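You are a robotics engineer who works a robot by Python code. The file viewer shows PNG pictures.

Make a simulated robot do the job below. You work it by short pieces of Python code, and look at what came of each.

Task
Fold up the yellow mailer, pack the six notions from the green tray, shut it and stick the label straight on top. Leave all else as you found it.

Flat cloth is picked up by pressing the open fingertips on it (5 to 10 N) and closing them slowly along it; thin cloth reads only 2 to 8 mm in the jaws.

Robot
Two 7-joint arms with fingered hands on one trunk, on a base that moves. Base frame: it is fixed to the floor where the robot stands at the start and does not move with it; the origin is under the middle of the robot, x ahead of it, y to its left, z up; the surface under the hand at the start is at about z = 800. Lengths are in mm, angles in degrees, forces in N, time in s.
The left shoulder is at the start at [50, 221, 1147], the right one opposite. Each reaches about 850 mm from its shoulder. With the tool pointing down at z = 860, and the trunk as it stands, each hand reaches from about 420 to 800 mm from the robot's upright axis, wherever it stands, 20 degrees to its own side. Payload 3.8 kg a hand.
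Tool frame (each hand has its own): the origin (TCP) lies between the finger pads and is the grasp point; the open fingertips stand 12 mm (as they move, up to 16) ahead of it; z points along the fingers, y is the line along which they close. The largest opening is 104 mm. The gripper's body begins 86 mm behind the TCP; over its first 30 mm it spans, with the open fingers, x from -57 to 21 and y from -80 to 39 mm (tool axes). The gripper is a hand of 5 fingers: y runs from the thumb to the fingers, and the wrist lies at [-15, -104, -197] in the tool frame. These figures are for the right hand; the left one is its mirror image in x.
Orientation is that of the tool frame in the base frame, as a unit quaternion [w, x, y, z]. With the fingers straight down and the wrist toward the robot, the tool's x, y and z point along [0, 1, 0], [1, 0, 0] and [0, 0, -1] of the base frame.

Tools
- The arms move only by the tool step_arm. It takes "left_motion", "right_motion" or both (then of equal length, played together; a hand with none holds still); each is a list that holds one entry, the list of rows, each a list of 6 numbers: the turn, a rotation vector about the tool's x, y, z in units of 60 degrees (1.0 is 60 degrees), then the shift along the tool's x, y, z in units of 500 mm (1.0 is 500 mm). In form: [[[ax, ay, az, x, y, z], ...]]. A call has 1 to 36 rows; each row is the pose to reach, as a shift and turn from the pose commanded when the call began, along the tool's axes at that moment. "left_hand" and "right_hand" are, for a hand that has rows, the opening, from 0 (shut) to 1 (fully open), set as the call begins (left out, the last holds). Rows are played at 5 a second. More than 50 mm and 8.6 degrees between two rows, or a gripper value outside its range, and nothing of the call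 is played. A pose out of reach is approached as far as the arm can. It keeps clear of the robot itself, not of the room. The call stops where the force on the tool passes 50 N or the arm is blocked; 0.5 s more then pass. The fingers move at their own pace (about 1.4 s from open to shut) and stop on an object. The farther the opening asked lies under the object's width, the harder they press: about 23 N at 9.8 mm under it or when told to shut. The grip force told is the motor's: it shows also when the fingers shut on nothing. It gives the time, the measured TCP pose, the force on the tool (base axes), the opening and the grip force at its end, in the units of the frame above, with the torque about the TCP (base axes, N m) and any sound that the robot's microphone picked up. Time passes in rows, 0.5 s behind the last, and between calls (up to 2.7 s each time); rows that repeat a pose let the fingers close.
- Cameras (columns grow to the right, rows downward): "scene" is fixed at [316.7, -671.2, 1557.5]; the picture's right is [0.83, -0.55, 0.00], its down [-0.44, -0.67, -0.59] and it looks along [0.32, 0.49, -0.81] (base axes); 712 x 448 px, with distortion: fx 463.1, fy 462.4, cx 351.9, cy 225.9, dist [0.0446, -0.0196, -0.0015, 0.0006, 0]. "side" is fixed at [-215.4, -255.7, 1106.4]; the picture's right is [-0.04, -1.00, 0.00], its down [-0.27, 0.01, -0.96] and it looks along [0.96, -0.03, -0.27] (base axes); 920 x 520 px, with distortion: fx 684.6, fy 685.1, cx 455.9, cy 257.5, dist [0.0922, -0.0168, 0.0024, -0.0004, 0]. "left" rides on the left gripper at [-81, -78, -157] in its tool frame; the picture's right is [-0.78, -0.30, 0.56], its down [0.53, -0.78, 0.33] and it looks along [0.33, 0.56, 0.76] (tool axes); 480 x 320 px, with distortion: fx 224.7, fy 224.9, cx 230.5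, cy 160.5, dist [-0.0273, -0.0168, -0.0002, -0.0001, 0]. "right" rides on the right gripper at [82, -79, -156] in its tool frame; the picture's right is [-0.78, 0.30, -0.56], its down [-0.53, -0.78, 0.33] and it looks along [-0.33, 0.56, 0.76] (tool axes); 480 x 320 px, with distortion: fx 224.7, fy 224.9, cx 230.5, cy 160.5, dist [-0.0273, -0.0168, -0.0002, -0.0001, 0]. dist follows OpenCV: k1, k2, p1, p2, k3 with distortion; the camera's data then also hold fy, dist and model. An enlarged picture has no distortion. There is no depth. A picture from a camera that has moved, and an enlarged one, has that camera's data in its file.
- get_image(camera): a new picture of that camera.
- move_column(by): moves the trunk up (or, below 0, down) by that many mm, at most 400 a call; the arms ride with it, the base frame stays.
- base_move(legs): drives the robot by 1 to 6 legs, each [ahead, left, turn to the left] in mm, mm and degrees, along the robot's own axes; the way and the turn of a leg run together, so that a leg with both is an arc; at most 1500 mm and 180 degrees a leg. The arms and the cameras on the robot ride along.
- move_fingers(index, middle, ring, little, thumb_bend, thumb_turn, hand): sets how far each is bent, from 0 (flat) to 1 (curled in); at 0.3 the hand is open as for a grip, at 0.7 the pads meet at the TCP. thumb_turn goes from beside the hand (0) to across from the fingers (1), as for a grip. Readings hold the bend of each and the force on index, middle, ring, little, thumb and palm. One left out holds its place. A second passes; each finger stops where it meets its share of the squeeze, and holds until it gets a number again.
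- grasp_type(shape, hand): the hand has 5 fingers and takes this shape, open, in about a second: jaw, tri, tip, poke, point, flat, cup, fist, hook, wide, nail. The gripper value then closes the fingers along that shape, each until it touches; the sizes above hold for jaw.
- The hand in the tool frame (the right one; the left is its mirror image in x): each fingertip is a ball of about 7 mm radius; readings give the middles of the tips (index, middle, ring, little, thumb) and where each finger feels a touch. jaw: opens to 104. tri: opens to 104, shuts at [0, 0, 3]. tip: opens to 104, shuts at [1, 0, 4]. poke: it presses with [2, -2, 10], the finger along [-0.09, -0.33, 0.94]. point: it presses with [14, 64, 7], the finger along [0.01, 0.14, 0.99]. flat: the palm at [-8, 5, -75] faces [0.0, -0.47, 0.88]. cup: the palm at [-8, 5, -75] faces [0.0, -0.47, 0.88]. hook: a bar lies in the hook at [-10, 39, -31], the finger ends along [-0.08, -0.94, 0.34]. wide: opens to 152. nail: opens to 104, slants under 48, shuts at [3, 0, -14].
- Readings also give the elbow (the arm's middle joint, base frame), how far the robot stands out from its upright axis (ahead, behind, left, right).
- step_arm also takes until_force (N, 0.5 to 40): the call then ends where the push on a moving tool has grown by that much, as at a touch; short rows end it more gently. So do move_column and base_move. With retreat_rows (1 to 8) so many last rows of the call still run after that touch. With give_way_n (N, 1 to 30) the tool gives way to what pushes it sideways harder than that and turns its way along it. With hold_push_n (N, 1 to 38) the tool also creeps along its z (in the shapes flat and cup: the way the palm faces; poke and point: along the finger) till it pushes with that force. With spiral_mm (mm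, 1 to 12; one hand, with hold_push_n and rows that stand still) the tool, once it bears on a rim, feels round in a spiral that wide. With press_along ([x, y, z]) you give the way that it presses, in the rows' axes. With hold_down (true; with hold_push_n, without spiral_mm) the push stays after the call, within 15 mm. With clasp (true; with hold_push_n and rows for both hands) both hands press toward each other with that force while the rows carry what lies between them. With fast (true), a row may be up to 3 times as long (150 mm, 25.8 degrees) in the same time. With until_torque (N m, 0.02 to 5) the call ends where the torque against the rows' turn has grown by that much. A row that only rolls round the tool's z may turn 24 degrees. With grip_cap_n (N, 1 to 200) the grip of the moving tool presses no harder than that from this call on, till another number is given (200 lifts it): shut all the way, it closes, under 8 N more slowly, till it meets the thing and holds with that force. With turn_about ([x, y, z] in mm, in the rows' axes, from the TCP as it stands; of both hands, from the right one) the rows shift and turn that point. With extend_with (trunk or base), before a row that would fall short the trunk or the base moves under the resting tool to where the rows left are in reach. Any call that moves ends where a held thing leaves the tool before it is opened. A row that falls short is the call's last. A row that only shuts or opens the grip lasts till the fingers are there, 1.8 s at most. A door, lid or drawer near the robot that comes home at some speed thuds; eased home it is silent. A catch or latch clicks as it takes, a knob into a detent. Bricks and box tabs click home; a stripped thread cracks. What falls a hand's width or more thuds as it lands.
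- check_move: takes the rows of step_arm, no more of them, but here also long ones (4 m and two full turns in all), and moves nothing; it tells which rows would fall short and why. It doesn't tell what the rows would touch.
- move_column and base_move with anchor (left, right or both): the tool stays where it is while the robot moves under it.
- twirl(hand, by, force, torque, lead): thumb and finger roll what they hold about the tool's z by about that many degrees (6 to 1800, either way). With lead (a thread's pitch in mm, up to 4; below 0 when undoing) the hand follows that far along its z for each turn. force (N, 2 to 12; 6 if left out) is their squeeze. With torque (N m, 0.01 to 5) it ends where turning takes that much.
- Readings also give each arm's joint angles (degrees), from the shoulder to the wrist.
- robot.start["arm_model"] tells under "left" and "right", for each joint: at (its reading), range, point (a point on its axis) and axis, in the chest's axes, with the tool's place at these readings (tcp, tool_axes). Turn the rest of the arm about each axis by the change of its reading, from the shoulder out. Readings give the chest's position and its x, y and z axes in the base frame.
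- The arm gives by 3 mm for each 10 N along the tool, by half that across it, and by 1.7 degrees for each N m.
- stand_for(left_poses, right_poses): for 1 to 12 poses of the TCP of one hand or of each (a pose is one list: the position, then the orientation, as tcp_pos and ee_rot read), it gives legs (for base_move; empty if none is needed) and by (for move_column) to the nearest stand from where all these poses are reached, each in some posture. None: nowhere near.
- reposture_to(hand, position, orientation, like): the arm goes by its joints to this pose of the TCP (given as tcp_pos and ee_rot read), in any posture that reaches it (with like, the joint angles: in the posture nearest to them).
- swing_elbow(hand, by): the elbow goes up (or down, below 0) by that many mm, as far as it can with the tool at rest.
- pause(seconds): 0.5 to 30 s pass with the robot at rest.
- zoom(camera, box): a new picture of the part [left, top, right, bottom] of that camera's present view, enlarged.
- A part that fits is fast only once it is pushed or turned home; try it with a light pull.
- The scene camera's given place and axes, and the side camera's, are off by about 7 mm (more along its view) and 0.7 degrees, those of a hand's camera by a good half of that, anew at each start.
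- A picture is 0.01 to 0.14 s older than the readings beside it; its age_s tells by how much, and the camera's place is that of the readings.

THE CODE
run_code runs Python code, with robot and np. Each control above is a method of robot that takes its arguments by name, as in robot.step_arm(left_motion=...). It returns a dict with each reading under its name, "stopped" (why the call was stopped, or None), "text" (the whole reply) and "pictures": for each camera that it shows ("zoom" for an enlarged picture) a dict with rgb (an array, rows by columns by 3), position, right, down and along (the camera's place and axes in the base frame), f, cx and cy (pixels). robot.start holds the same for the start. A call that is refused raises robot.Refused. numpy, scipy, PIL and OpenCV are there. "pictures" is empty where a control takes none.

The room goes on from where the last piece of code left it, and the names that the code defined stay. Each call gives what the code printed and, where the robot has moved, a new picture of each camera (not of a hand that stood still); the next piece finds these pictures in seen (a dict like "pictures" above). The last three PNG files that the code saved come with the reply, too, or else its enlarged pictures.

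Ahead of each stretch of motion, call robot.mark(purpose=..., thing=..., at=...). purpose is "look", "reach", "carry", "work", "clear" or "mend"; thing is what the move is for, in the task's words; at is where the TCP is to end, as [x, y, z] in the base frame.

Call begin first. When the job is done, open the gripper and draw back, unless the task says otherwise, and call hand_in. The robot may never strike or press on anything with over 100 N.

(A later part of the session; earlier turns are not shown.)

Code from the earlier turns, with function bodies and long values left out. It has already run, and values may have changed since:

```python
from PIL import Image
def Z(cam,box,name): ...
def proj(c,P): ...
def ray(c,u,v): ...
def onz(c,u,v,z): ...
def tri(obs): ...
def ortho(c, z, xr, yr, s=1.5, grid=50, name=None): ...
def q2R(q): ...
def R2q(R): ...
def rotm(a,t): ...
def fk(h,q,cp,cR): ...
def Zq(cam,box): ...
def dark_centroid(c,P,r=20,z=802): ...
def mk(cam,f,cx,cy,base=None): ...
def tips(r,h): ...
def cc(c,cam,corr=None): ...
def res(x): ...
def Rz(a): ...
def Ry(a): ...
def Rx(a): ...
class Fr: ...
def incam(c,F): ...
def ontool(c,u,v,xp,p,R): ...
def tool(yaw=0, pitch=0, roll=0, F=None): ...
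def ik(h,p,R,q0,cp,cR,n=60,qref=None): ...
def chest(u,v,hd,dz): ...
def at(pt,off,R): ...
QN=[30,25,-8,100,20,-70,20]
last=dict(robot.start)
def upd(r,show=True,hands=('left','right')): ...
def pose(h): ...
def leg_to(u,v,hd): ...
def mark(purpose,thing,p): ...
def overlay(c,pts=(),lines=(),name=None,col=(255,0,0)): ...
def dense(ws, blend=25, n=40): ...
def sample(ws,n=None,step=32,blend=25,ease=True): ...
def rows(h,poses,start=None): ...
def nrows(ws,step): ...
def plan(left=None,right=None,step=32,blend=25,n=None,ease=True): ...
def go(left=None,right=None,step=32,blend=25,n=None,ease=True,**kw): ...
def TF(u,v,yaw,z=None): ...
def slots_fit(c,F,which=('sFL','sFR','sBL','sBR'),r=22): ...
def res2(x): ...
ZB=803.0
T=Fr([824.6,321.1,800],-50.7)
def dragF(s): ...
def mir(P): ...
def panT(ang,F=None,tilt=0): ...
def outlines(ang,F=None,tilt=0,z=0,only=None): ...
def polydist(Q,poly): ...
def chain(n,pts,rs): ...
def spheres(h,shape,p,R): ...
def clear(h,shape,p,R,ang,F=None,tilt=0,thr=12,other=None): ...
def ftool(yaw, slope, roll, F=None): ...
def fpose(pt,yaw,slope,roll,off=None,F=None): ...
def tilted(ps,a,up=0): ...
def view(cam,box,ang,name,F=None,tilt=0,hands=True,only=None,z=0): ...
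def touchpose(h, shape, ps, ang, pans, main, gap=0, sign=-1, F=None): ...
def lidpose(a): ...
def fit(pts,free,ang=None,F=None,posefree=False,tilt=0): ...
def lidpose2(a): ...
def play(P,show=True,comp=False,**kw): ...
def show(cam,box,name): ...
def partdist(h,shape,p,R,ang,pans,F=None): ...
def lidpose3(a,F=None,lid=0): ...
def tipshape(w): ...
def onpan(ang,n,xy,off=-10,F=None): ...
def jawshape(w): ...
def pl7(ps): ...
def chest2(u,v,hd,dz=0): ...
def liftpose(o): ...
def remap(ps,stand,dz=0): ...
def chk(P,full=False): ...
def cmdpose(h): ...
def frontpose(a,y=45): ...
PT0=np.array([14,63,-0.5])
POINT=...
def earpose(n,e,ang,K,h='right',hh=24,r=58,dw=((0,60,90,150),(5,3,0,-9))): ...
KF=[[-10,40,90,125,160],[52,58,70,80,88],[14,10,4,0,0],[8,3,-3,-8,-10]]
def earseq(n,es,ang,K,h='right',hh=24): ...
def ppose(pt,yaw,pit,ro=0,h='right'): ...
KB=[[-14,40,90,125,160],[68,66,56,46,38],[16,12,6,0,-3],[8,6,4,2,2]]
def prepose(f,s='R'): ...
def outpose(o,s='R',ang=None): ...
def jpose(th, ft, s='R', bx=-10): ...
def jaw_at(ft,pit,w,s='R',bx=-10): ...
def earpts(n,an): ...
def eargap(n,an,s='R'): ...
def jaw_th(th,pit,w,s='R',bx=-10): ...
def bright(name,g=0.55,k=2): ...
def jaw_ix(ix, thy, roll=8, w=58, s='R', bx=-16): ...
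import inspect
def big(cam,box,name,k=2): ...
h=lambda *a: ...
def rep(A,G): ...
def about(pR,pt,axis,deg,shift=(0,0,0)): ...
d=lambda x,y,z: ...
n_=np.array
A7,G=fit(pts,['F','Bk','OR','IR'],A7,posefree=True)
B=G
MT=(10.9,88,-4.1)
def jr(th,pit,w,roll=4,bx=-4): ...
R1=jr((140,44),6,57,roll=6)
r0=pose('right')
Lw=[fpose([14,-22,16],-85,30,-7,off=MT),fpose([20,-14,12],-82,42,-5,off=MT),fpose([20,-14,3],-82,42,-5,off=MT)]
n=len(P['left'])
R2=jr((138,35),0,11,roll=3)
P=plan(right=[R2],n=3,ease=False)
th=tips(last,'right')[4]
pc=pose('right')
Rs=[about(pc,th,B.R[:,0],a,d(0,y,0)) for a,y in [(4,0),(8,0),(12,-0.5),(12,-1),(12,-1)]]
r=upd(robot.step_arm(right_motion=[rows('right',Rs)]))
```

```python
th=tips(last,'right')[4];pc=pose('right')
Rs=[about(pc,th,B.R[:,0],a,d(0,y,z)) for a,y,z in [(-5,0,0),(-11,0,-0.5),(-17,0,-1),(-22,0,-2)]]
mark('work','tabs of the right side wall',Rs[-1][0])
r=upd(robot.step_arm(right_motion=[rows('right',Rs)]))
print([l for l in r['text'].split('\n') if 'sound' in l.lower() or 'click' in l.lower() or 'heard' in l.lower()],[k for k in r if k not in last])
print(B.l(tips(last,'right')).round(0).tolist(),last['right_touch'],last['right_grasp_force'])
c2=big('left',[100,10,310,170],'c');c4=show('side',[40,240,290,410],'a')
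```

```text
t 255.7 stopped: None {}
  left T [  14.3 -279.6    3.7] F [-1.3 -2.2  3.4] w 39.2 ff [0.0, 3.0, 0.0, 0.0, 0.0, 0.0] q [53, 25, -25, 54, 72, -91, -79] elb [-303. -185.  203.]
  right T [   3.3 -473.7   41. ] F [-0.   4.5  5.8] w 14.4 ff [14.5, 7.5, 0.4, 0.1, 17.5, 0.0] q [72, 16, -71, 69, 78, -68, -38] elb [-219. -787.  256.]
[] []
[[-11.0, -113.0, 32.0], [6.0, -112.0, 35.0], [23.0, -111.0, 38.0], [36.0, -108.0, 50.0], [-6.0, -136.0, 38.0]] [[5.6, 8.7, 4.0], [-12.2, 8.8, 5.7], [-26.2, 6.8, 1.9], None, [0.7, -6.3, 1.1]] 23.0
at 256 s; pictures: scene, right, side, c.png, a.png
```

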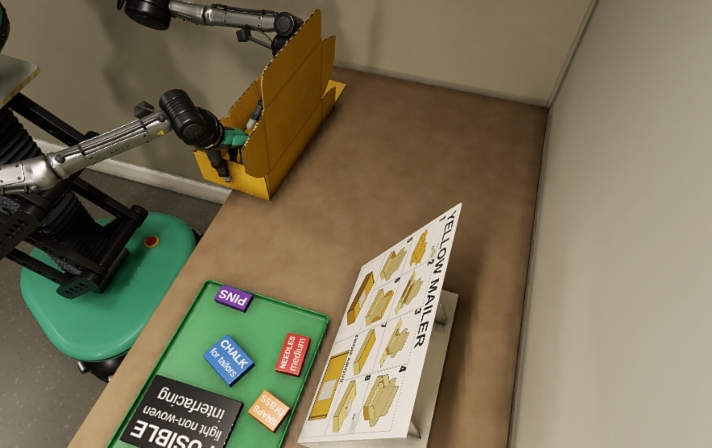

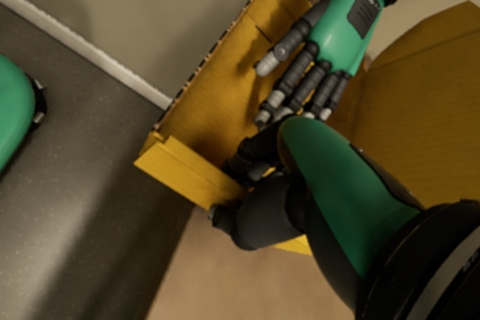

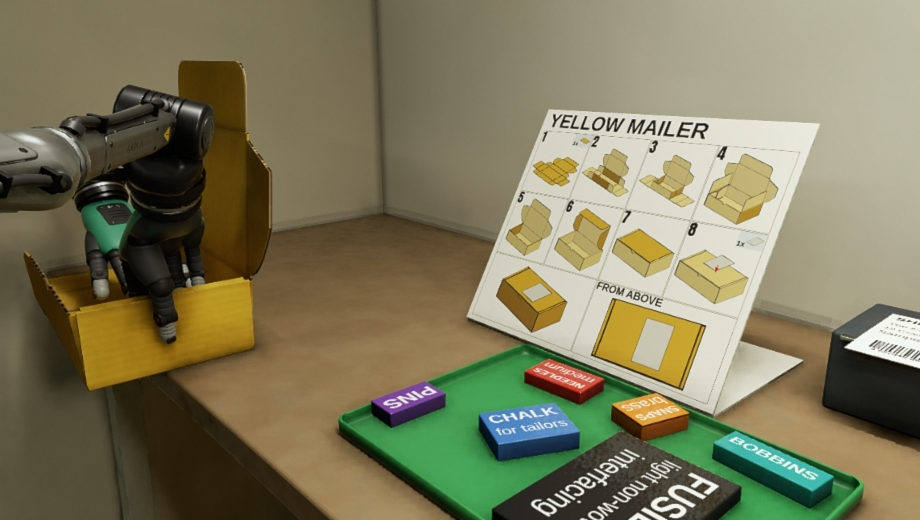

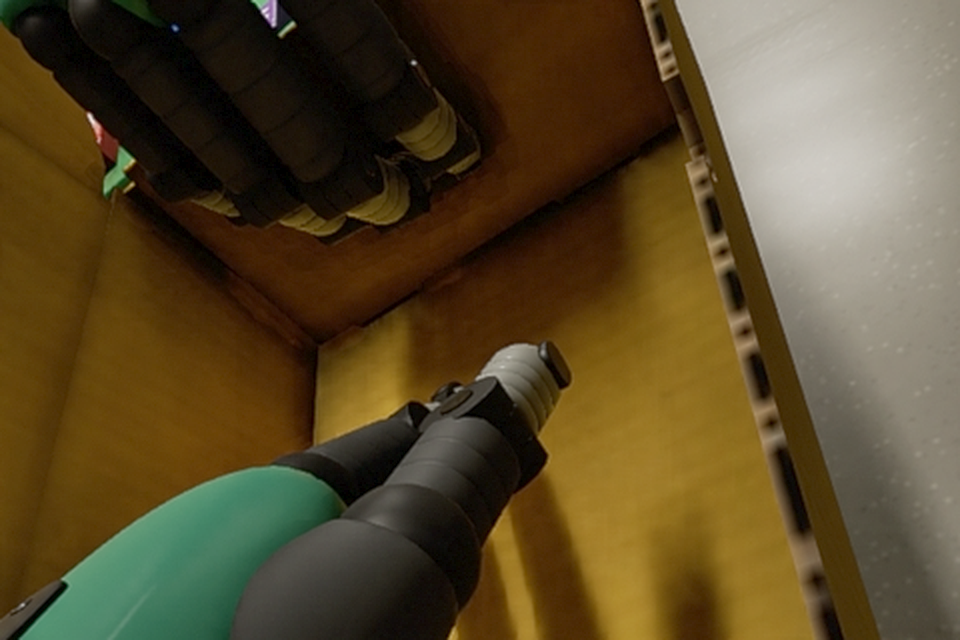

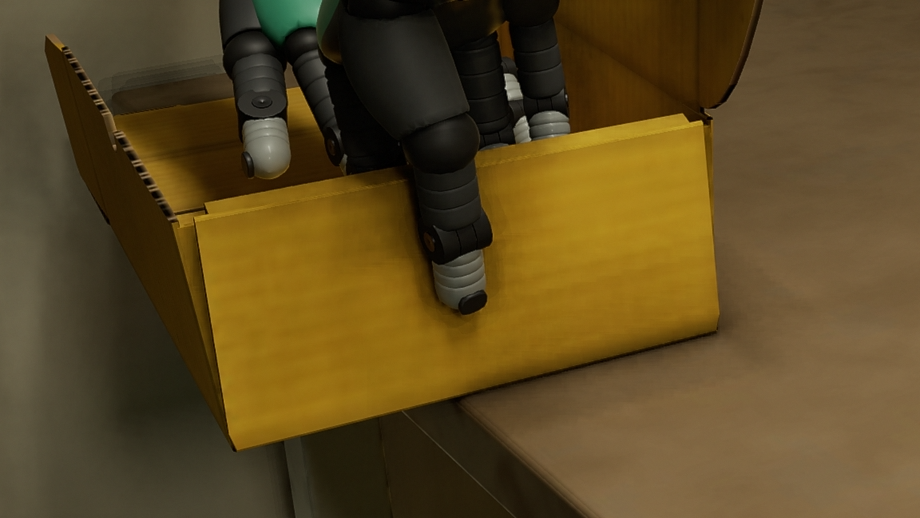

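```python
def big2(cam,box,name,k=2,g=0.45):
    c=cc(Zq(cam,box),cam);im=Image.fromarray(c['rgb']);im=im.resize((im.width*k,im.height*k),Image.LANCZOS)
    a=np.asarray(im).astype(float)/255;a=(a/np.percentile(a,99.5)).clip(0,1)**g;Image.fromarray((a*255).astype(np.uint8)).save(name+'.png');return c
ca=big2('left',[200,32,270,78],'a');cb=big2('left',[155,62,225,108],'b');cc_=big2('right',[125,115,205,175],'c',g=0.8)
print(r['text'])
```

```text
clock: 255.7
left_tcp_pos: [617.3, 132.9, 803.7]
left_ee_rot: [-0.006, 0.929, -0.368, -0.031]
left_ft_force: [-2.5, -0.4, 3.4]
left_wrist_torque: [-0.24, 0.14, -0.01]
left_gripper_width: 39.2
left_grasp_force: 1.7
left_shape: fingers
left_bend: [0.01, 0.13, 0.0, 0.01, 0.32, 0.0]
left_finger forces: [0.0, 3.0, 0.0, 0.0, 0.0, 0.0]
left_fingertips: [[-11.0, 94.6, -21.4], [10.9, 87.6, -4.0], [33.1, 97.0, -23.3], [54.7, 74.6, -36.8], [-40.5, 56.8, -47.3]]
left_touch: [-, [11.5, 87.2, 0.6], -, -, -]
left_joint angles: [53.4, 24.9, -25.0, 53.6, 72.5, -90.7, -79.4]
left_elbow: [490.0, 438.3, 1002.9]
right_tcp_pos: [460.1, 18.5, 841.0]
right_ee_rot: [-0.014, 0.453, 0.887, -0.086]
right_ft_force: [3.5, 2.9, 5.8]
right_wrist_torque: [0.15, -0.19, 0.02]
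right_gripper_width: 14.4
right_grasp_force: 23.0
right_shape: jaw
right_bend: [0.67, 0.67, 0.66, 0.67, 0.66, 1.0]
right_finger forces: [14.5, 7.5, 0.4, 0.1, 17.5, 0.0]
right_fingertips: [[6.1, 12.9, 3.2], [-11.1, 13.1, 1.6], [-27.5, 13.0, -0.6], [-41.2, 14.0, -12.4], [1.6, -10.8, 2.2]]
right_touch: [[5.6, 8.7, 4.0], [-12.2, 8.8, 5.7], [-26.2, 6.8, 1.9], -, [0.7, -6.3, 1.1]]
right_joint angles: [71.9, 15.7, -70.9, 69.1, 77.8, -67.9, -38.4]
right_elbow: [77.3, -7.9, 1055.5]
right joints allow a turn about the tool's z of: [160.0, -40.0]
trunk travel left (down, up): [-245.0, 211.0]
robot x, y, heading: [69.1, 406.9, -47.7]
stands out: [640.0, 350.0, 399.0, 350.0]
chest position: [72.5, 403.1, 1172.7]
chest axes: [[0.6669, -0.7358, -0.1172], [0.7409, 0.6716, -0.0003], [0.0789, -0.0867, 0.9931]]
at 256 s; pictures: a.png, b.png, c.png
```

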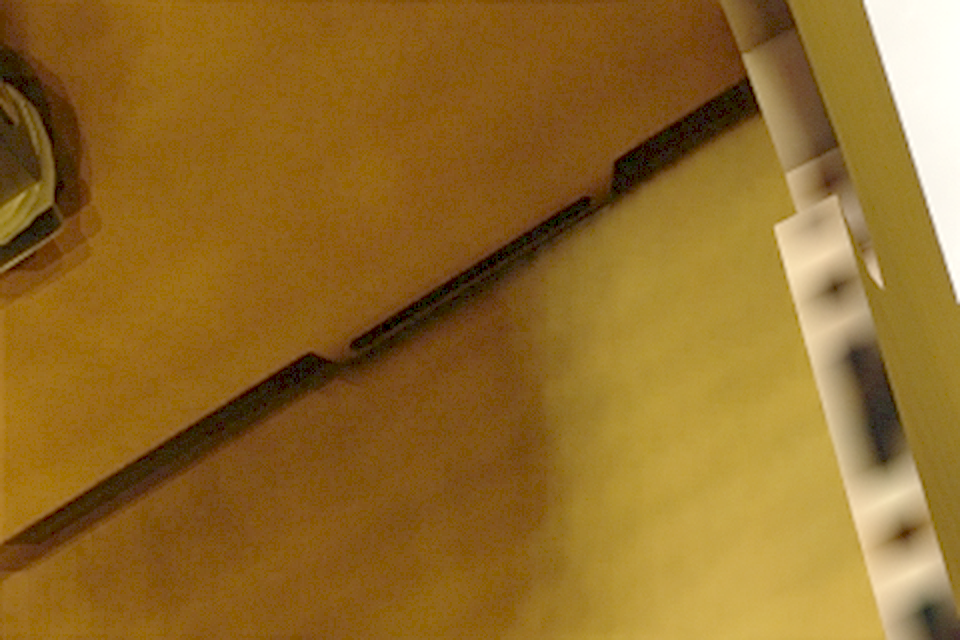

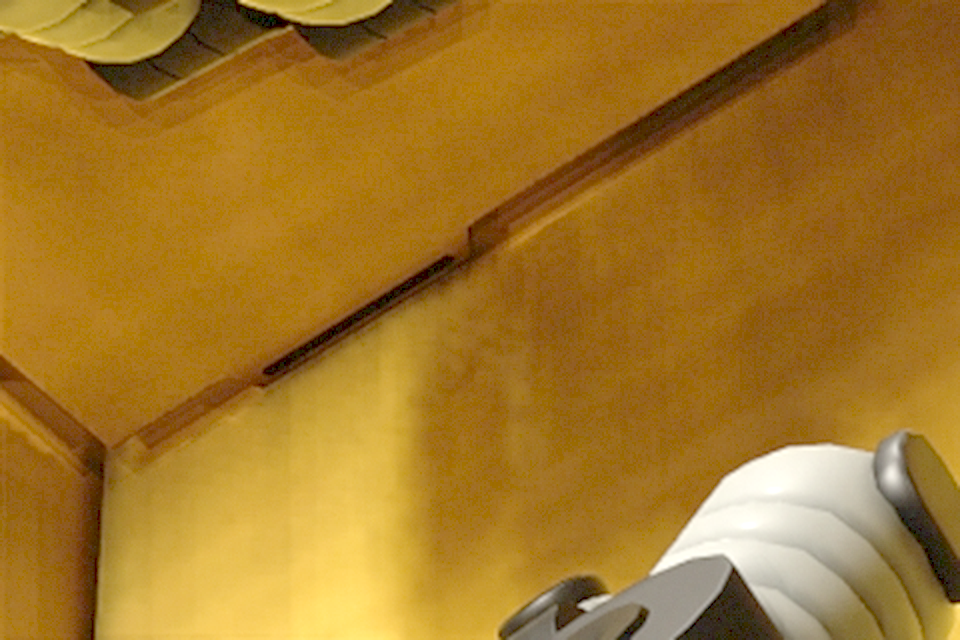

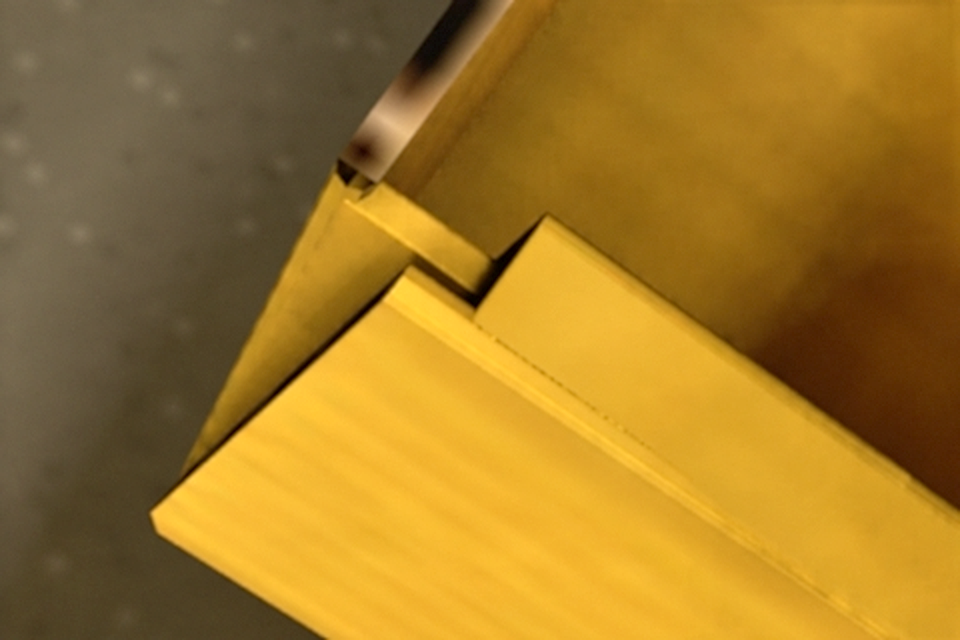

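```python
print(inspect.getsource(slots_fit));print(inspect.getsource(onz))
cs=big2('left',[160,240,320,300],'a',g=0.8)
for c,uv in [(ca,(338,365)),(ca,(606,203)),(cb,(262,388)),(cb,(468,262)),(cb,(104,470))]:
    print(B.l(onz(c,np.array(uv)/2,ZB)).round(1))
```

```text
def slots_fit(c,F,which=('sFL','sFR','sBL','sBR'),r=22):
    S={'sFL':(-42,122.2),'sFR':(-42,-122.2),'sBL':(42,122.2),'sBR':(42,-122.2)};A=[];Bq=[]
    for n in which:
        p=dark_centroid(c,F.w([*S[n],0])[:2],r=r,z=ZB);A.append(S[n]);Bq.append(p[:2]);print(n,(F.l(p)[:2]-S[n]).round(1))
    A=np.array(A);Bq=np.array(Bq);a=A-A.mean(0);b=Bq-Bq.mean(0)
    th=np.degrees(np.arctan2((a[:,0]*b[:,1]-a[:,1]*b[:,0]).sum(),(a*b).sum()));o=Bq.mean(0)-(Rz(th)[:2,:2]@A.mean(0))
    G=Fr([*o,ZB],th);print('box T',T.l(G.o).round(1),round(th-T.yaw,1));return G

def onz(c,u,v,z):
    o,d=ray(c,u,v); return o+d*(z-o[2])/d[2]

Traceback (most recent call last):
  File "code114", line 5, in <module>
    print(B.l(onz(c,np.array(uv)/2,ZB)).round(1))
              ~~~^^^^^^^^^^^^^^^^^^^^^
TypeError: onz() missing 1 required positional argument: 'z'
at 256 s; pictures: a.png
```

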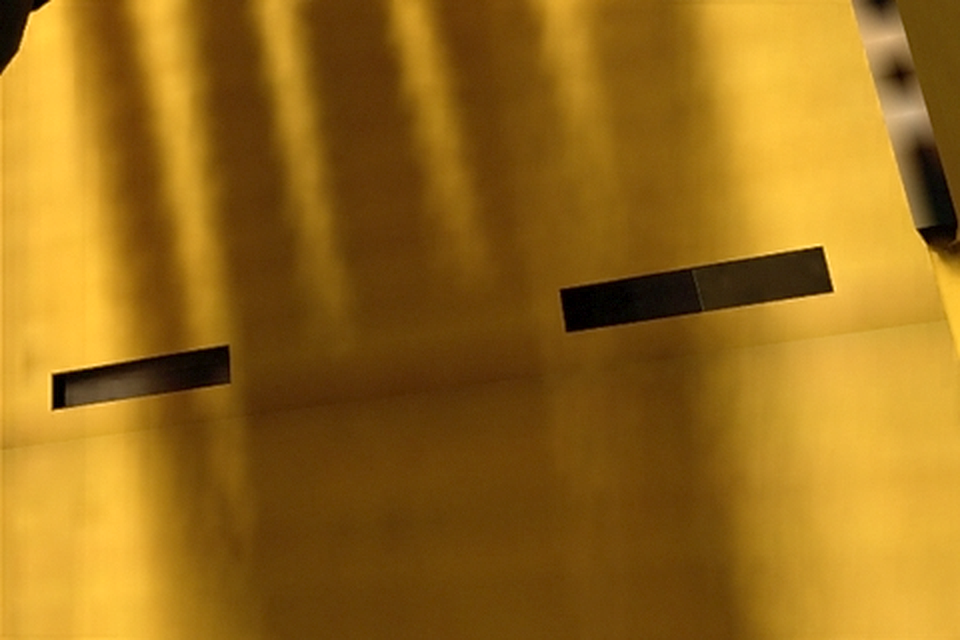

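```python
for c,uv in [(ca,(338,365)),(ca,(606,203)),(cb,(262,388)),(cb,(468,262)),(cb,(104,470))]+[(cs,x) for x in[(52,374),(53,410),(229,346),(230,382),(560,290),(566,332),(822,247),(833,291),(20,445),(900,326)]]:
    print(B.l(onz(c,uv[0]/2,uv[1]/2,ZB)).round(1))
```

```text
[ -29.5 -114.     0. ]
[ -56.5 -112.9    0. ]
[  52.4 -114.9    0. ]
[  26.1 -114.2    0. ]
[  74.  -117.7    0. ]
[ 60.5 113.3   0. ]
[ 60.2 117.9   0. ]
[ 28.  114.1   0. ]
[ 28.1 118.4   0. ]
[-22.3 115.1   0. ]
[-22.2 119.6   0. ]
[-54.7 115.8   0. ]
[-54.6 120.2   0. ]
[ 66.6 121.6   0. ]
[-60.6 124.5   0. ]
at 256 s; pictures: none, as the robot has not moved
```

```python
pc=cmdpose('right');th=pc[0]+pc[1]@np.array([0,-3,2.])
Rs=[about(pc,th,B.R[:,0],a,d(0,y,z)) for a,y,z in [(6,0,0.5),(12,0,1),(18,0,1.5),(22,0,2),(22,0,2)]]
mark('work','tabs of the right side wall',Rs[-1][0])
r=upd(robot.step_arm(right_motion=[rows('right',Rs,pc)]))
print([k for k in r if 'sound' in k or 'mic' in k], 'click' in r['text'])
print(B.l(tips(last,'right')).round(0).tolist(),last['right_touch'],last['right_grasp_force'])
ca=big2('left',[160,32,270,108],'a');c4=show('side',[40,240,290,410],'b')
```

```text
t 258.1 stopped: None {}
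  left T [  14.8 -279.9    4. ] F [-0.9 -2.   4.7] w 39.2 ff [0.0, 4.1, 0.0, 0.1, 0.0, 0.1] q [53, 25, -25, 54, 73, -91, -80] elb [-303. -188.  203.]
  right T [   1.3 -478.2   41.8] F [ 0.4  2.  -0.5] w 11.7 ff [10.7, 4.7, 1.8, 1.4, 16.7, 0.0] q [60, 24, -60, 76, 89, -56, -52] elb [-253. -836.  214.]
[] False
[[-12.0, -116.0, 38.0], [5.0, -116.0, 39.0], [22.0, -116.0, 43.0], [35.0, -117.0, 56.0], [-6.0, -135.0, 37.0]] [[6.1, 9.6, 1.3], [-11.1, 8.7, 2.0], [-28.0, 7.5, -1.5], [-41.7, 10.0, -13.1], [0.5, -1.0, 2.0]] 22.3
at 258 s; pictures: scene, right, side, a.png, b.png
```

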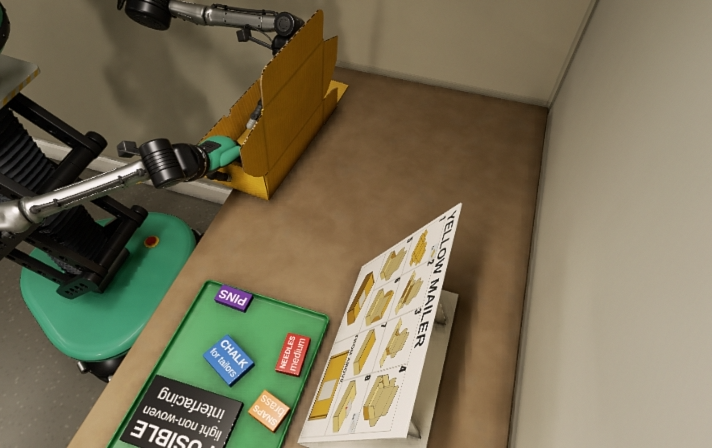

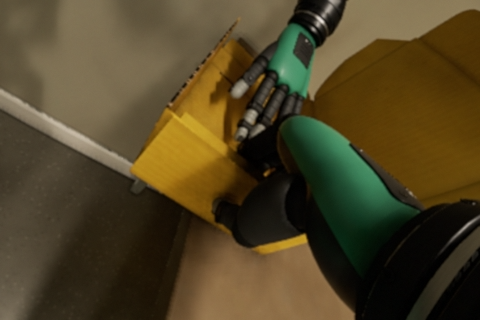

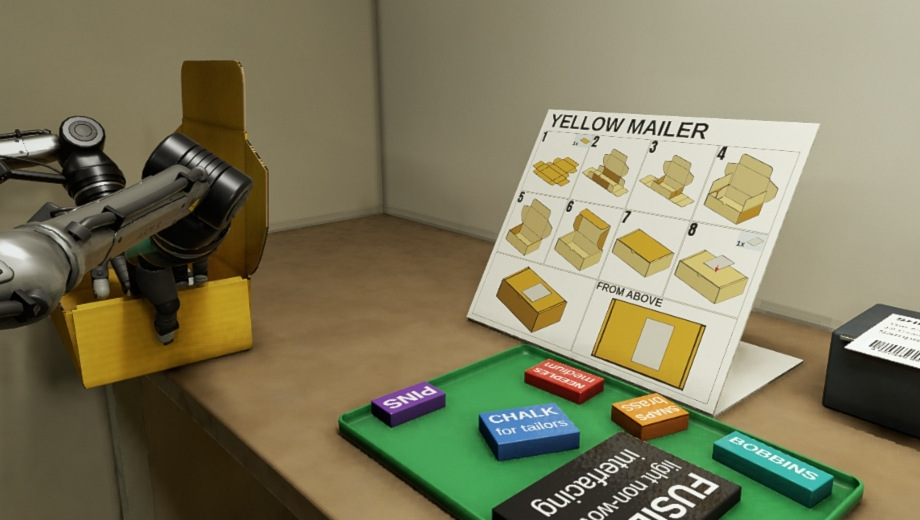

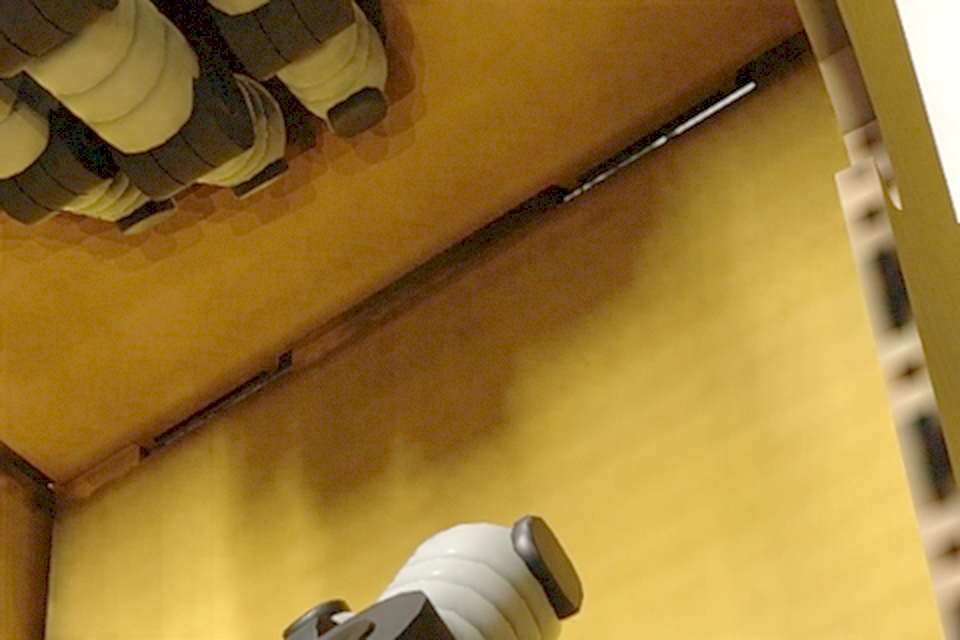

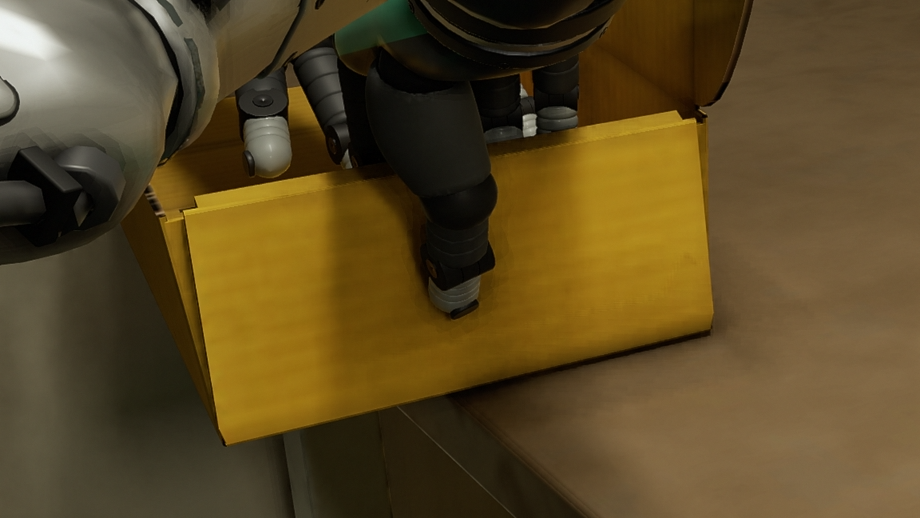

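```python
pc=pose('right');th=pc[0]+pc[1]@np.array([0,-1,2.])
Rs=[about(pc,th,B.R[:,0],a,d(0,y,z)) for a,y,z in [(-5,0,-0.5),(-11,0,-1.5),(-17,0,-2.5),(-23,0,-4)]]
mark('work','tabs of the right side wall',Rs[-1][0])
r=upd(robot.step_arm(right_motion=[rows('right',Rs)]))
print([(k,r[k]) for k in r if 'sound' in k or 'mic' in k], [l for l in r['text'].split('\n') if 'click' in l])
print(B.l(tips(last,'right')).round(0).tolist(),last['right_touch'],last['right_grasp_force'])
ca=big2('left',[160,32,270,108],'a');c4=show('side',[40,240,290,410],'b')
```

```text
t 259.4 stopped: None {}
  left T [  14.7 -280.3    4.6] F [-1.2 -1.3  4.2] w 39.2 ff [0.1, 3.4, 0.1, 0.0, 0.0, 0.0] q [53, 25, -25, 54, 72, -91, -79] elb [-303. -188.  203.]
  right T [   1.5 -476.6   40.5] F [-0.5  2.5  4.1] w 11.7 ff [13.2, 5.6, 0.6, 0.1, 17.0, 0.0] q [72, 16, -72, 69, 77, -69, -37] elb [-219. -785.  258.]
[] []
[[-13.0, -116.0, 32.0], [5.0, -116.0, 33.0], [22.0, -117.0, 38.0], [35.0, -111.0, 50.0], [-7.0, -134.0, 37.0]] [[5.5, 8.1, 3.3], [-11.5, 7.3, 2.9], [-26.6, 6.2, 0.5], None, [0.3, -3.4, 0.2]] 23.0
at 259 s; pictures: scene, right, side, a.png, b.png
```

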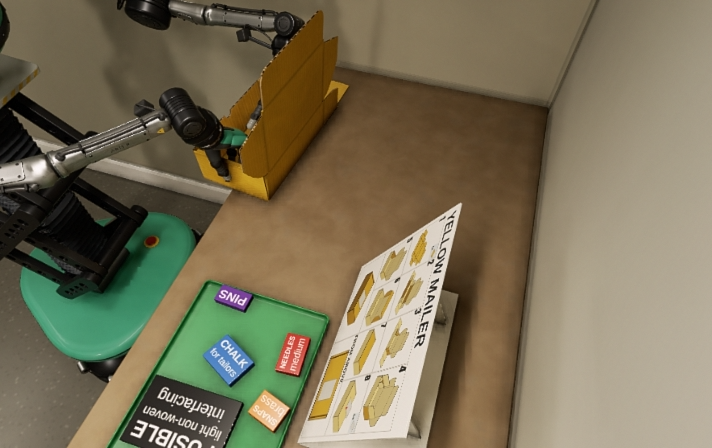

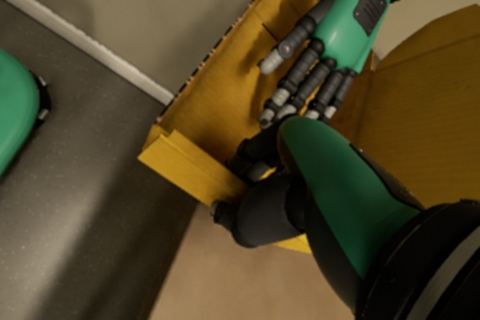

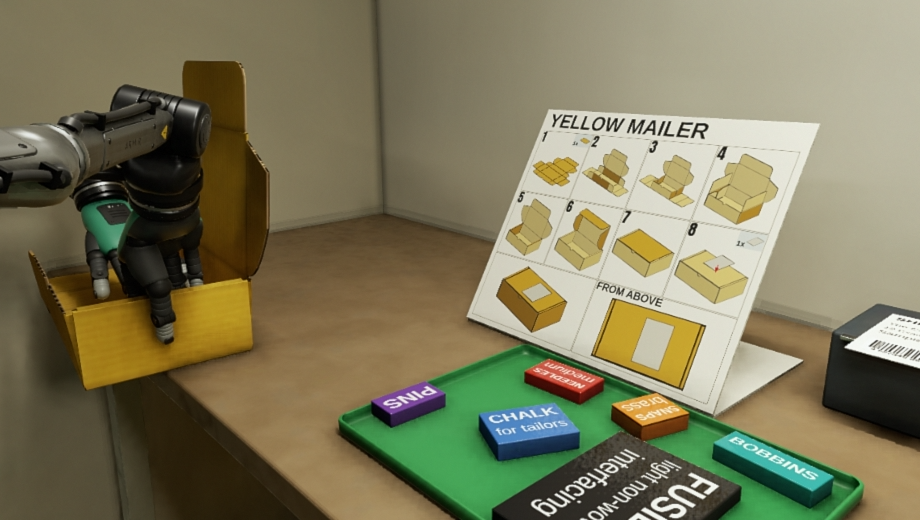

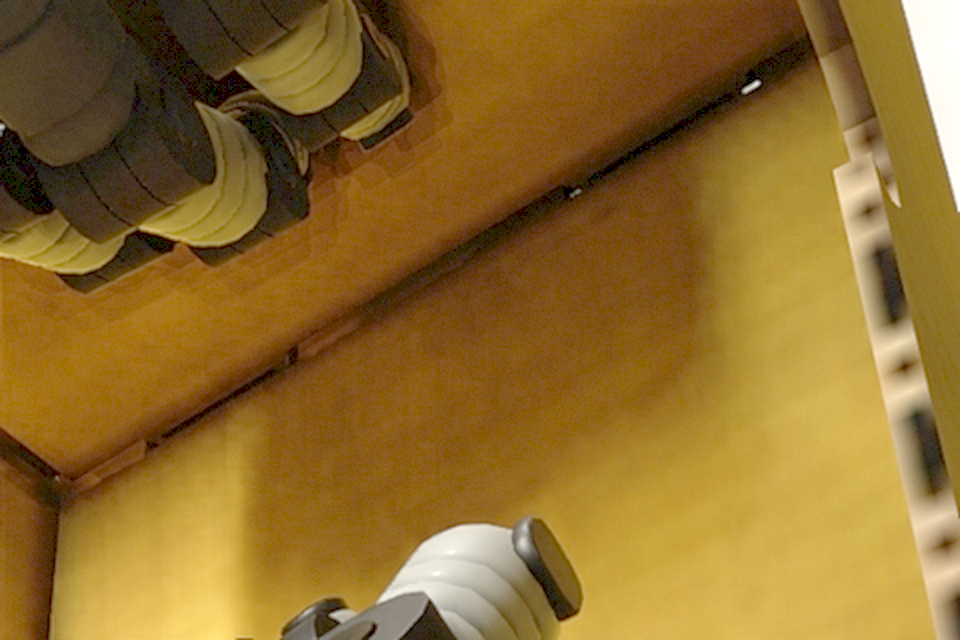

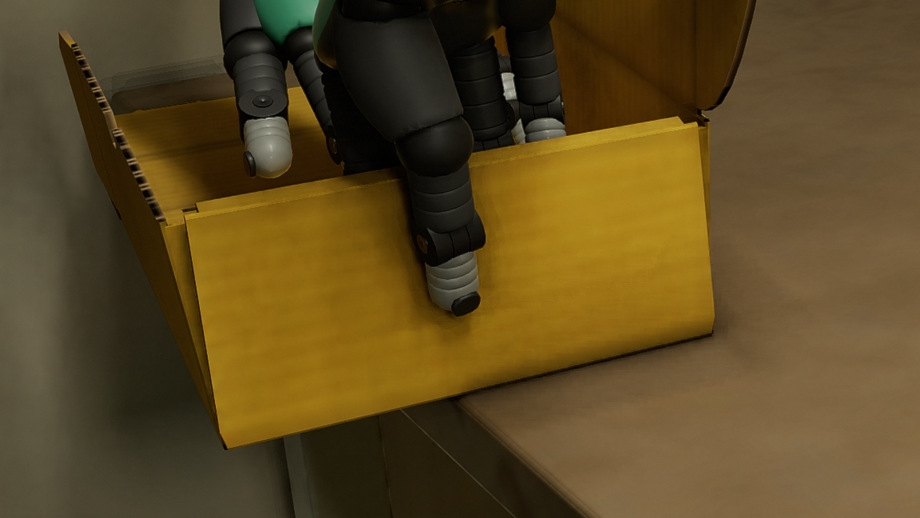

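```python
def snd(r): return [l for l in r['text'].split('\n') if any(w in l.lower() for w in('click','sound','heard','thud','crack'))]
pc=cmdpose('right')
Rs=[about(pc,pc[0],B.R[:,0],a,d(x,0,z)) for a,x,z in [(1,1,-5),(2,2,-10),(3,2,-15),(3,2,-20),(3,2,-25)]]
mark('work','tabs of the right side wall',Rs[-1][0])
r=upd(robot.step_arm(right_motion=[rows('right',Rs,pc)],until_force=32))
print(snd(r))
print(B.l(tips(last,'right')).round(0).tolist(),last['right_touch'],last['right_grasp_force'])
ca=big2('left',[160,32,270,108],'a');c4=show('side',[40,240,290,410],'b')
```

```text
t 260.9 stopped: None {'heard': 'click, click'}
  left T [  11.9 -280.2    4.6] F [-0.1 -0.7 -0.9] w 38.9 ff [0.0, 0.0, 0.0, 0.0, 0.0, 0.1] q [53, 25, -25, 53, 72, -91, -80] elb [-302. -186.  205.]
  right T [   1.8 -475.1   30.6] F [-3.9 -1.  28.6] w 10.7 ff [14.4, 6.5, 0.2, 0.1, 23.2, 0.0] q [70, 16, -70, 68, 78, -66, -40] elb [-222. -791.  248.]
['heard: click, click']
[[-11.0, -117.0, 23.0], [4.0, -117.0, 26.0], [22.0, -116.0, 29.0], [35.0, -110.0, 41.0], [-7.0, -135.0, 28.0]] [[6.7, 6.0, 2.4], [-10.2, 5.5, 3.5], None, None, [1.6, -3.9, 1.0]] 22.7
at 261 s; pictures: scene, right, side, a.png, b.png
```

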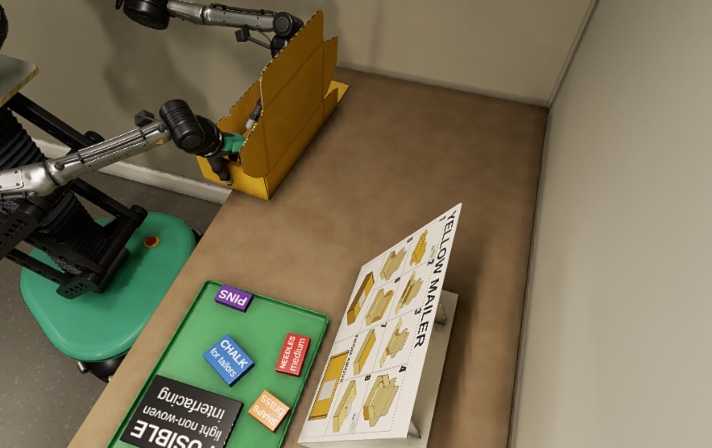

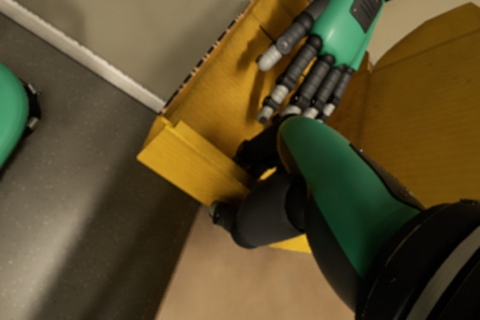

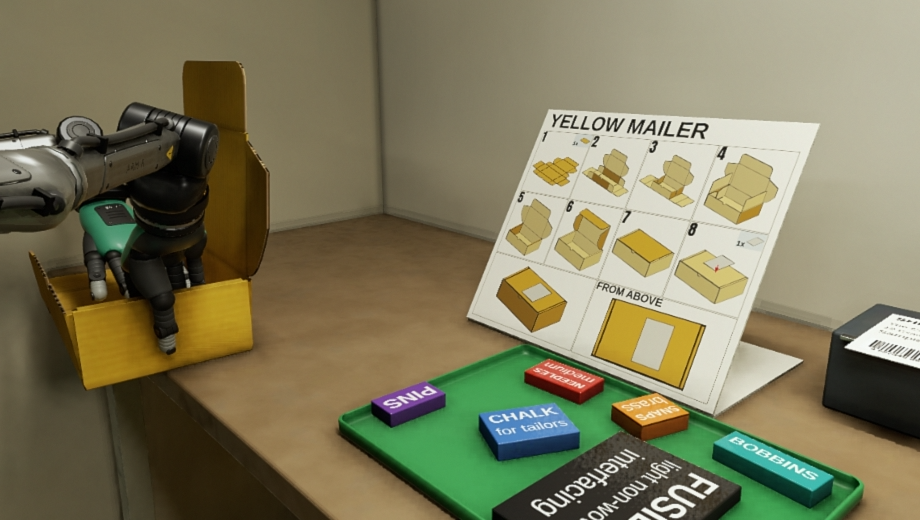

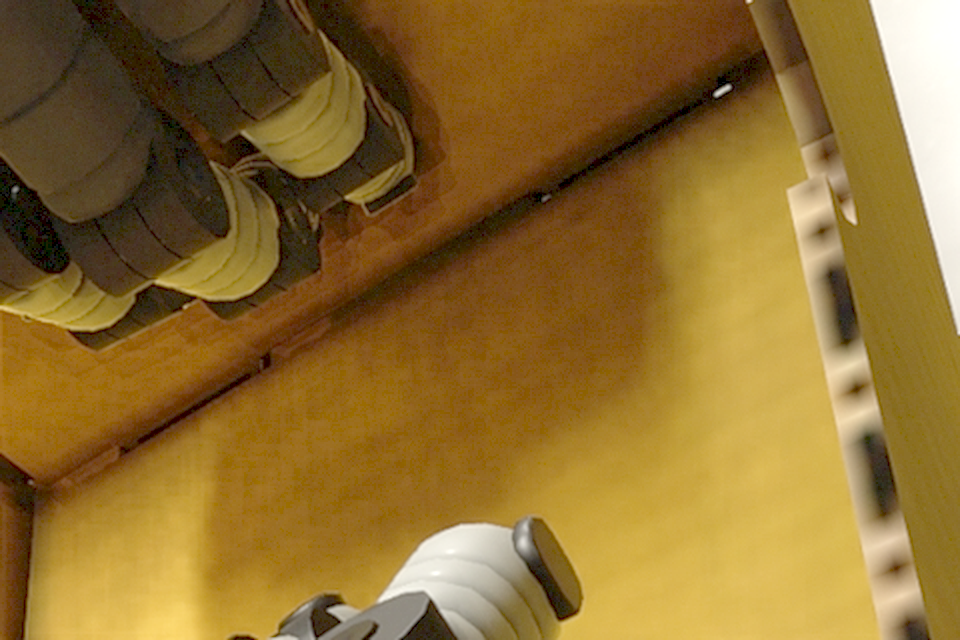

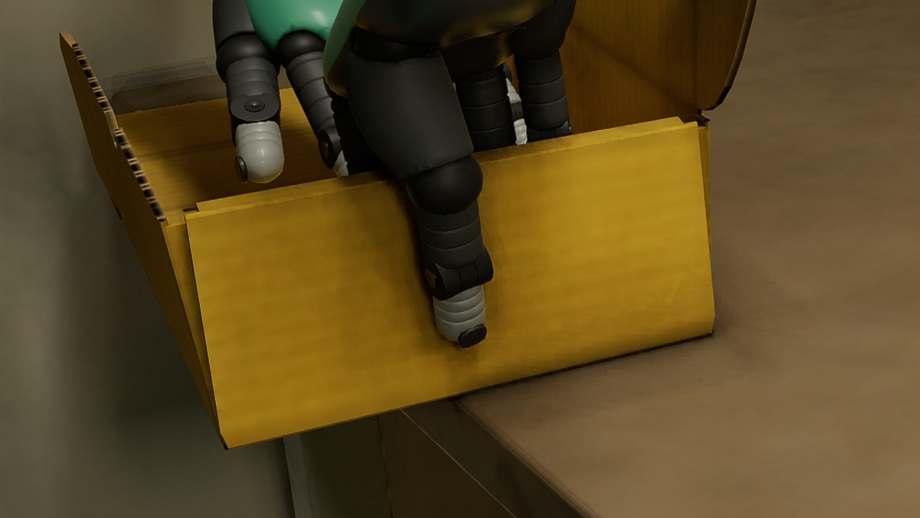

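```python
c6=show('scene',[185,130,305,215],'a');c7=show('scene',[190,0,370,180],'b');c8=show('side',[150,40,320,300],'c')
```

```text
at 261 s; pictures: a.png, b.png, c.png
```

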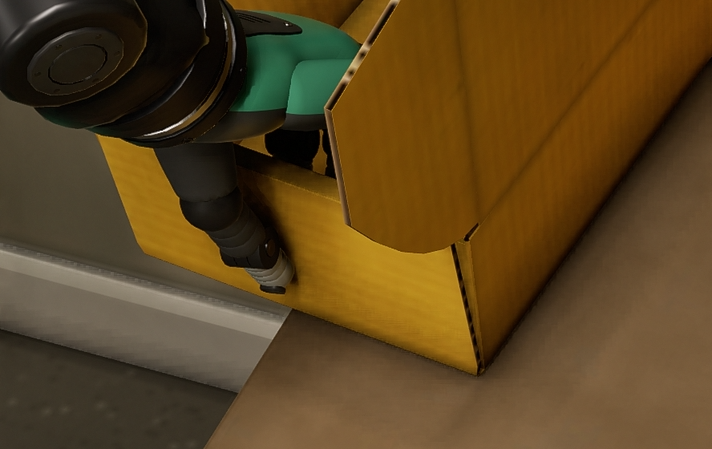

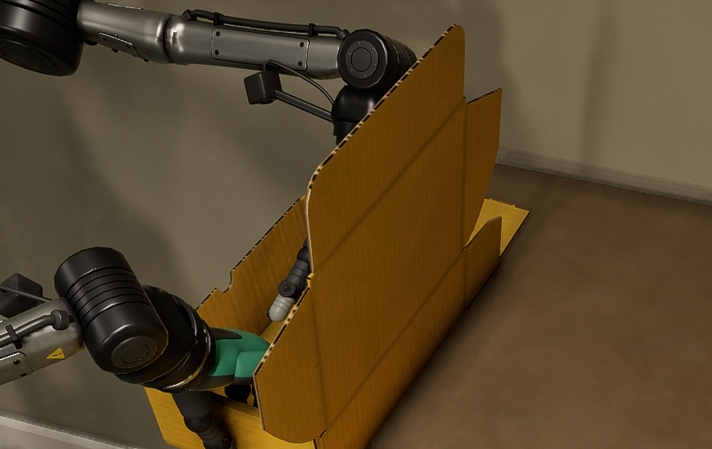

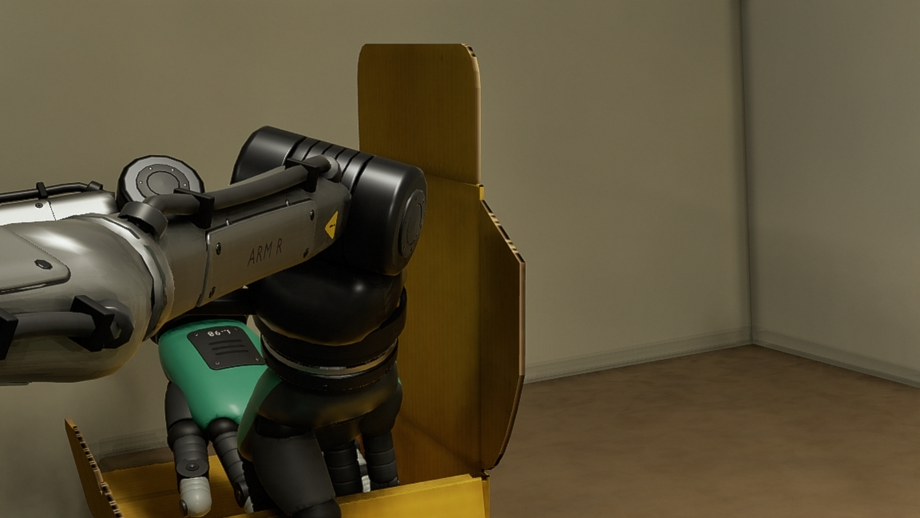

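```python
pts=[(c4,'OR',(-80,-129,-3),n_([224,442])),(c4,'OR',(80,-129,-3),n_([714,327])),(c4,'OR',(-80,-208,-3),n_([185,217])),(c4,'OR',(80,-208,-3),n_([698,126])),(c4,'F',(-158,-125.5,-3),n_([158,222])),(c4,'Bk',(158.5,-125.5,-3),n_([708,124])),
(c6,'OR',(80,-129,-3),n_([476,371])),(c6,'OR',(-80,-129,-3),n_([137,250])),(c6,'OR',(80,-208,-3),n_([450,246])),(c6,'Bk',(158.5,-125.5,-3),n_([470,241])),
(c7,'IL',(73.3,290.3,0),n_([529,211])),(c7,'DL',(281.5,187.5,-1.5),n_([500,89])),(c7,'DR',(281.5,-187.5,-1.5),n_([255,373])),(c8,'DR',(281.5,-187.5,-1.5),n_([523,262])),(c8,'lid',(313,-118.5,-1.5),n_([482,186])),(c7,'lid',(313,-118.5,-1.5),n_([311,274]))]
A8,G=fit(pts,['F','Bk','OR','lid','DR'],dict(A7,FR=90,BR=90,OR=90,SR=72,IR=108),posefree=True)
B=G;B1=G
overlay(c7,[],outlines(A8,G,z=-1.5),'a')
B2=Fr(T.w([22,-520,3]),T.yaw+8)
def carry(ps,Fa,Fb): return Fb.w(Fa.l(ps[0])),Fb.R@Fa.R.T@ps[1]
Rhold=carry(pose('right'),B1,B2);print(T.l(Rhold[0]))
B=B2
mir=lambda K:[K[0],[-a for a in K[1]],K[2],[-a for a in K[3]]]
KFL,KBL=mir(KF),mir(KB)
def earpose2(n,e,ang,K,hh,r):
    return earpose(n,e,ang,K,'left',hh=hh,r=r,dw=((0,160),(0,0)))
cp,cR=np.array(last['chest position']),np.array(last['chest axes']).T
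q=last['left_joint angles']
for n,K in(('BL',KBL),('FL',KFL)):
  for hh in (24,45):
    print(n,hh)
    for e in (-10,30,60,90,120,140,158):
        ps,an=earpose2(n,e,dict(A8,BL=84 if n=='FL' else 0),K,hh,np.interp(e,[0,160],[64,54]))
        q,err,pt=ik('left',*ps,q,cp,cR,qref=QN)
        print(' ',e,B.l(ps[0]+ps[1]@(PT0*[-1,1,1])).round(0),clear('left',POINT,*ps,an,thr=10,other=('right',jawshape(10),*Rhold)),round(err,1),q.round(0).tolist(),T.l(pt[3])[1].round(0))
```

```text
{'Bk': 86.3, 'lid': -1.3, 'DR': 3.3, 'F': 85.8, 'FR': 90, 'BR': 90, 'SR': 72, 'IR': 108, 'OR': 88.8} res [-0.4, 2.7, -0.2, 2.0, 0.5, 0.4, -0.5, -0.3, -0.1, -0.4, 0.2, -1.8, 1.3, 1.6, 2.4, 0.7, -1.6, -1.3, 0.2, -1.4, 0.3, -2.5, 1.1, -2.6, -0.6, 1.5, -0.1, 0.8, 0.1, 0.2, -1.3, 3.1] [  20.5 -349.9    3. ] -6.1
[  34.41639394 -645.92506313   30.6       ]
BL 24
  -10 [107. 186.  21.] {'BL': (0.0, 'index')} 4.6 [68.0, 15.0, 10.0, 15.0, 52.0, -81.0, -89.0] -217.0
  30 [ 58. 184.  24.] {'BL': (0.0, 'index')} 0.0 [43.0, 18.0, 1.0, 59.0, 63.0, -86.0, -68.0] -208.0
  60 [ 34. 163.  26.] {'BL': (0.0, 'index')} 0.0 [34.0, 21.0, -4.0, 77.0, 62.0, -81.0, -54.0] -198.0
  90 [ 23. 134.  26.] {'BL': (-0.0, 'index')} 0.0 [30.0, 23.0, -11.0, 89.0, 57.0, -76.0, -39.0] -191.0
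  120 [ 28. 105.  26.] {'BL': (0.0, 'index')} 0.0 [31.0, 23.0, -19.0, 94.0, 46.0, -75.0, -21.0] -195.0
  140 [39. 89. 25.] {'BL': (-0.0, 'index')} 0.0 [34.0, 21.0, -22.0, 93.0, 40.0, -76.0, -13.0] -208.0
  158 [53. 79. 24.] {'BL': (-0.0, 'index'), 'DL': (7.6, 'curl')} 0.0 [37.0, 18.0, -24.0, 90.0, 35.0, -77.0, -8.0] -222.0
BL 45
  -10 [107. 186.  42.] {'BL': (0.0, 'index')} 0.0 [67.0, 15.0, 7.0, 21.0, 54.0, -83.0, -85.0] -217.0
  30 [ 60. 184.  45.] {'BL': (-0.0, 'index')} 0.0 [44.0, 19.0, 1.0, 62.0, 63.0, -87.0, -66.0] -205.0
  60 [ 35. 163.  46.] {'BL': (-0.0, 'index')} 0.0 [35.0, 21.0, -4.0, 79.0, 63.0, -83.0, -52.0] -195.0
  90 [ 25. 134.  47.] {'BL': (-0.0, 'index')} 0.0 [31.0, 24.0, -10.0, 90.0, 57.0, -79.0, -37.0] -189.0
  120 [ 30. 105.  47.] {'BL': (0.0, 'index')} 0.0 [33.0, 23.0, -18.0, 96.0, 46.0, -78.0, -19.0] -194.0
  140 [41. 89. 46.] {'BL': (0.0, 'index')} 0.0 [36.0, 21.0, -22.0, 94.0, 40.0, -79.0, -12.0] -207.0
  158 [54. 79. 45.] {'BL': (-0.0, 'index'), 'DL': (8.1, 'curl')} 0.0 [38.0, 18.0, -23.0, 91.0, 36.0, -80.0, -7.0] -222.0
FL 24
  -10 [-103.  187.   21.] {'FL': (0.0, 'index')} 0.0 [-4.0, 25.0, 10.0, 115.0, 68.0, -73.0, -43.0] -183.0
  30 [-59. 184.  24.] {'FL': (0.0, 'index')} 0.0 [8.0, 28.0, 3.0, 106.0, 66.0, -75.0, -44.0] -167.0
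  60 [-34. 163.  26.] {'FL': (-0.0, 'index')} 0.0 [18.0, 29.0, -5.0, 100.0, 63.0, -78.0, -46.0] -167.0
  90 [-24. 135.  27.] {'FL': (-0.0, 'index')} 0.0 [27.0, 27.0, -12.0, 96.0, 61.0, -80.0, -49.0] -175.0
  120 [-28. 105.  26.] {'FL': (-0.0, 'index')} 0.0 [31.0, 26.0, -18.0, 94.0, 58.0, -82.0, -54.0] -184.0
  140 [-39.  89.  26.] {'FL': (0.0, 'index'), 'BL': (-5.9, 'curl')} 0.0 [32.0, 25.0, -20.0, 95.0, 58.0, -82.0, -57.0] -188.0
  158 [-53.  79.  25.] {'F': (8.7, 'thumb'), 'FL': (0.0, 'index'), 'BL': (7.1, 'curl')} 0.0 [32.0, 24.0, -21.0, 96.0, 59.0, -83.0, -59.0] -190.0
FL 45
  -10 [-105.  187.   42.] {'FL': (0.0, 'index')} 0.0 [-3.0, 25.0, 11.0, 117.0, 68.0, -76.0, -41.0] -181.0
  30 [-60. 184.  45.] {'FL': (0.0, 'index')} 0.0 [9.0, 29.0, 4.0, 109.0, 66.0, -78.0, -42.0] -164.0
  60 [-36. 163.  47.] {'FL': (-0.0, 'index')} 0.0 [19.0, 29.0, -4.0, 102.0, 64.0, -80.0, -44.0] -163.0
  90 [-25. 135.  48.] {'FL': (-0.0, 'index')} 0.0 [28.0, 28.0, -12.0, 98.0, 61.0, -82.0, -47.0] -172.0
  120 [-30. 105.  47.] {'FL': (0.0, 'index')} 0.0 [33.0, 26.0, -18.0, 96.0, 59.0, -84.0, -52.0] -181.0
  140 [-41.  89.  46.] {'FL': (-0.0, 'index')} 0.0 [34.0, 25.0, -20.0, 97.0, 59.0, -84.0, -55.0] -186.0
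  158 [-55.  79.  45.] {'F': (8.7, 'thumb'), 'FL': (0.0, 'index')} 0.0 [33.0, 25.0, -21.0, 98.0, 60.0, -85.0, -57.0] -188.0
at 261 s; pictures: a.png
```

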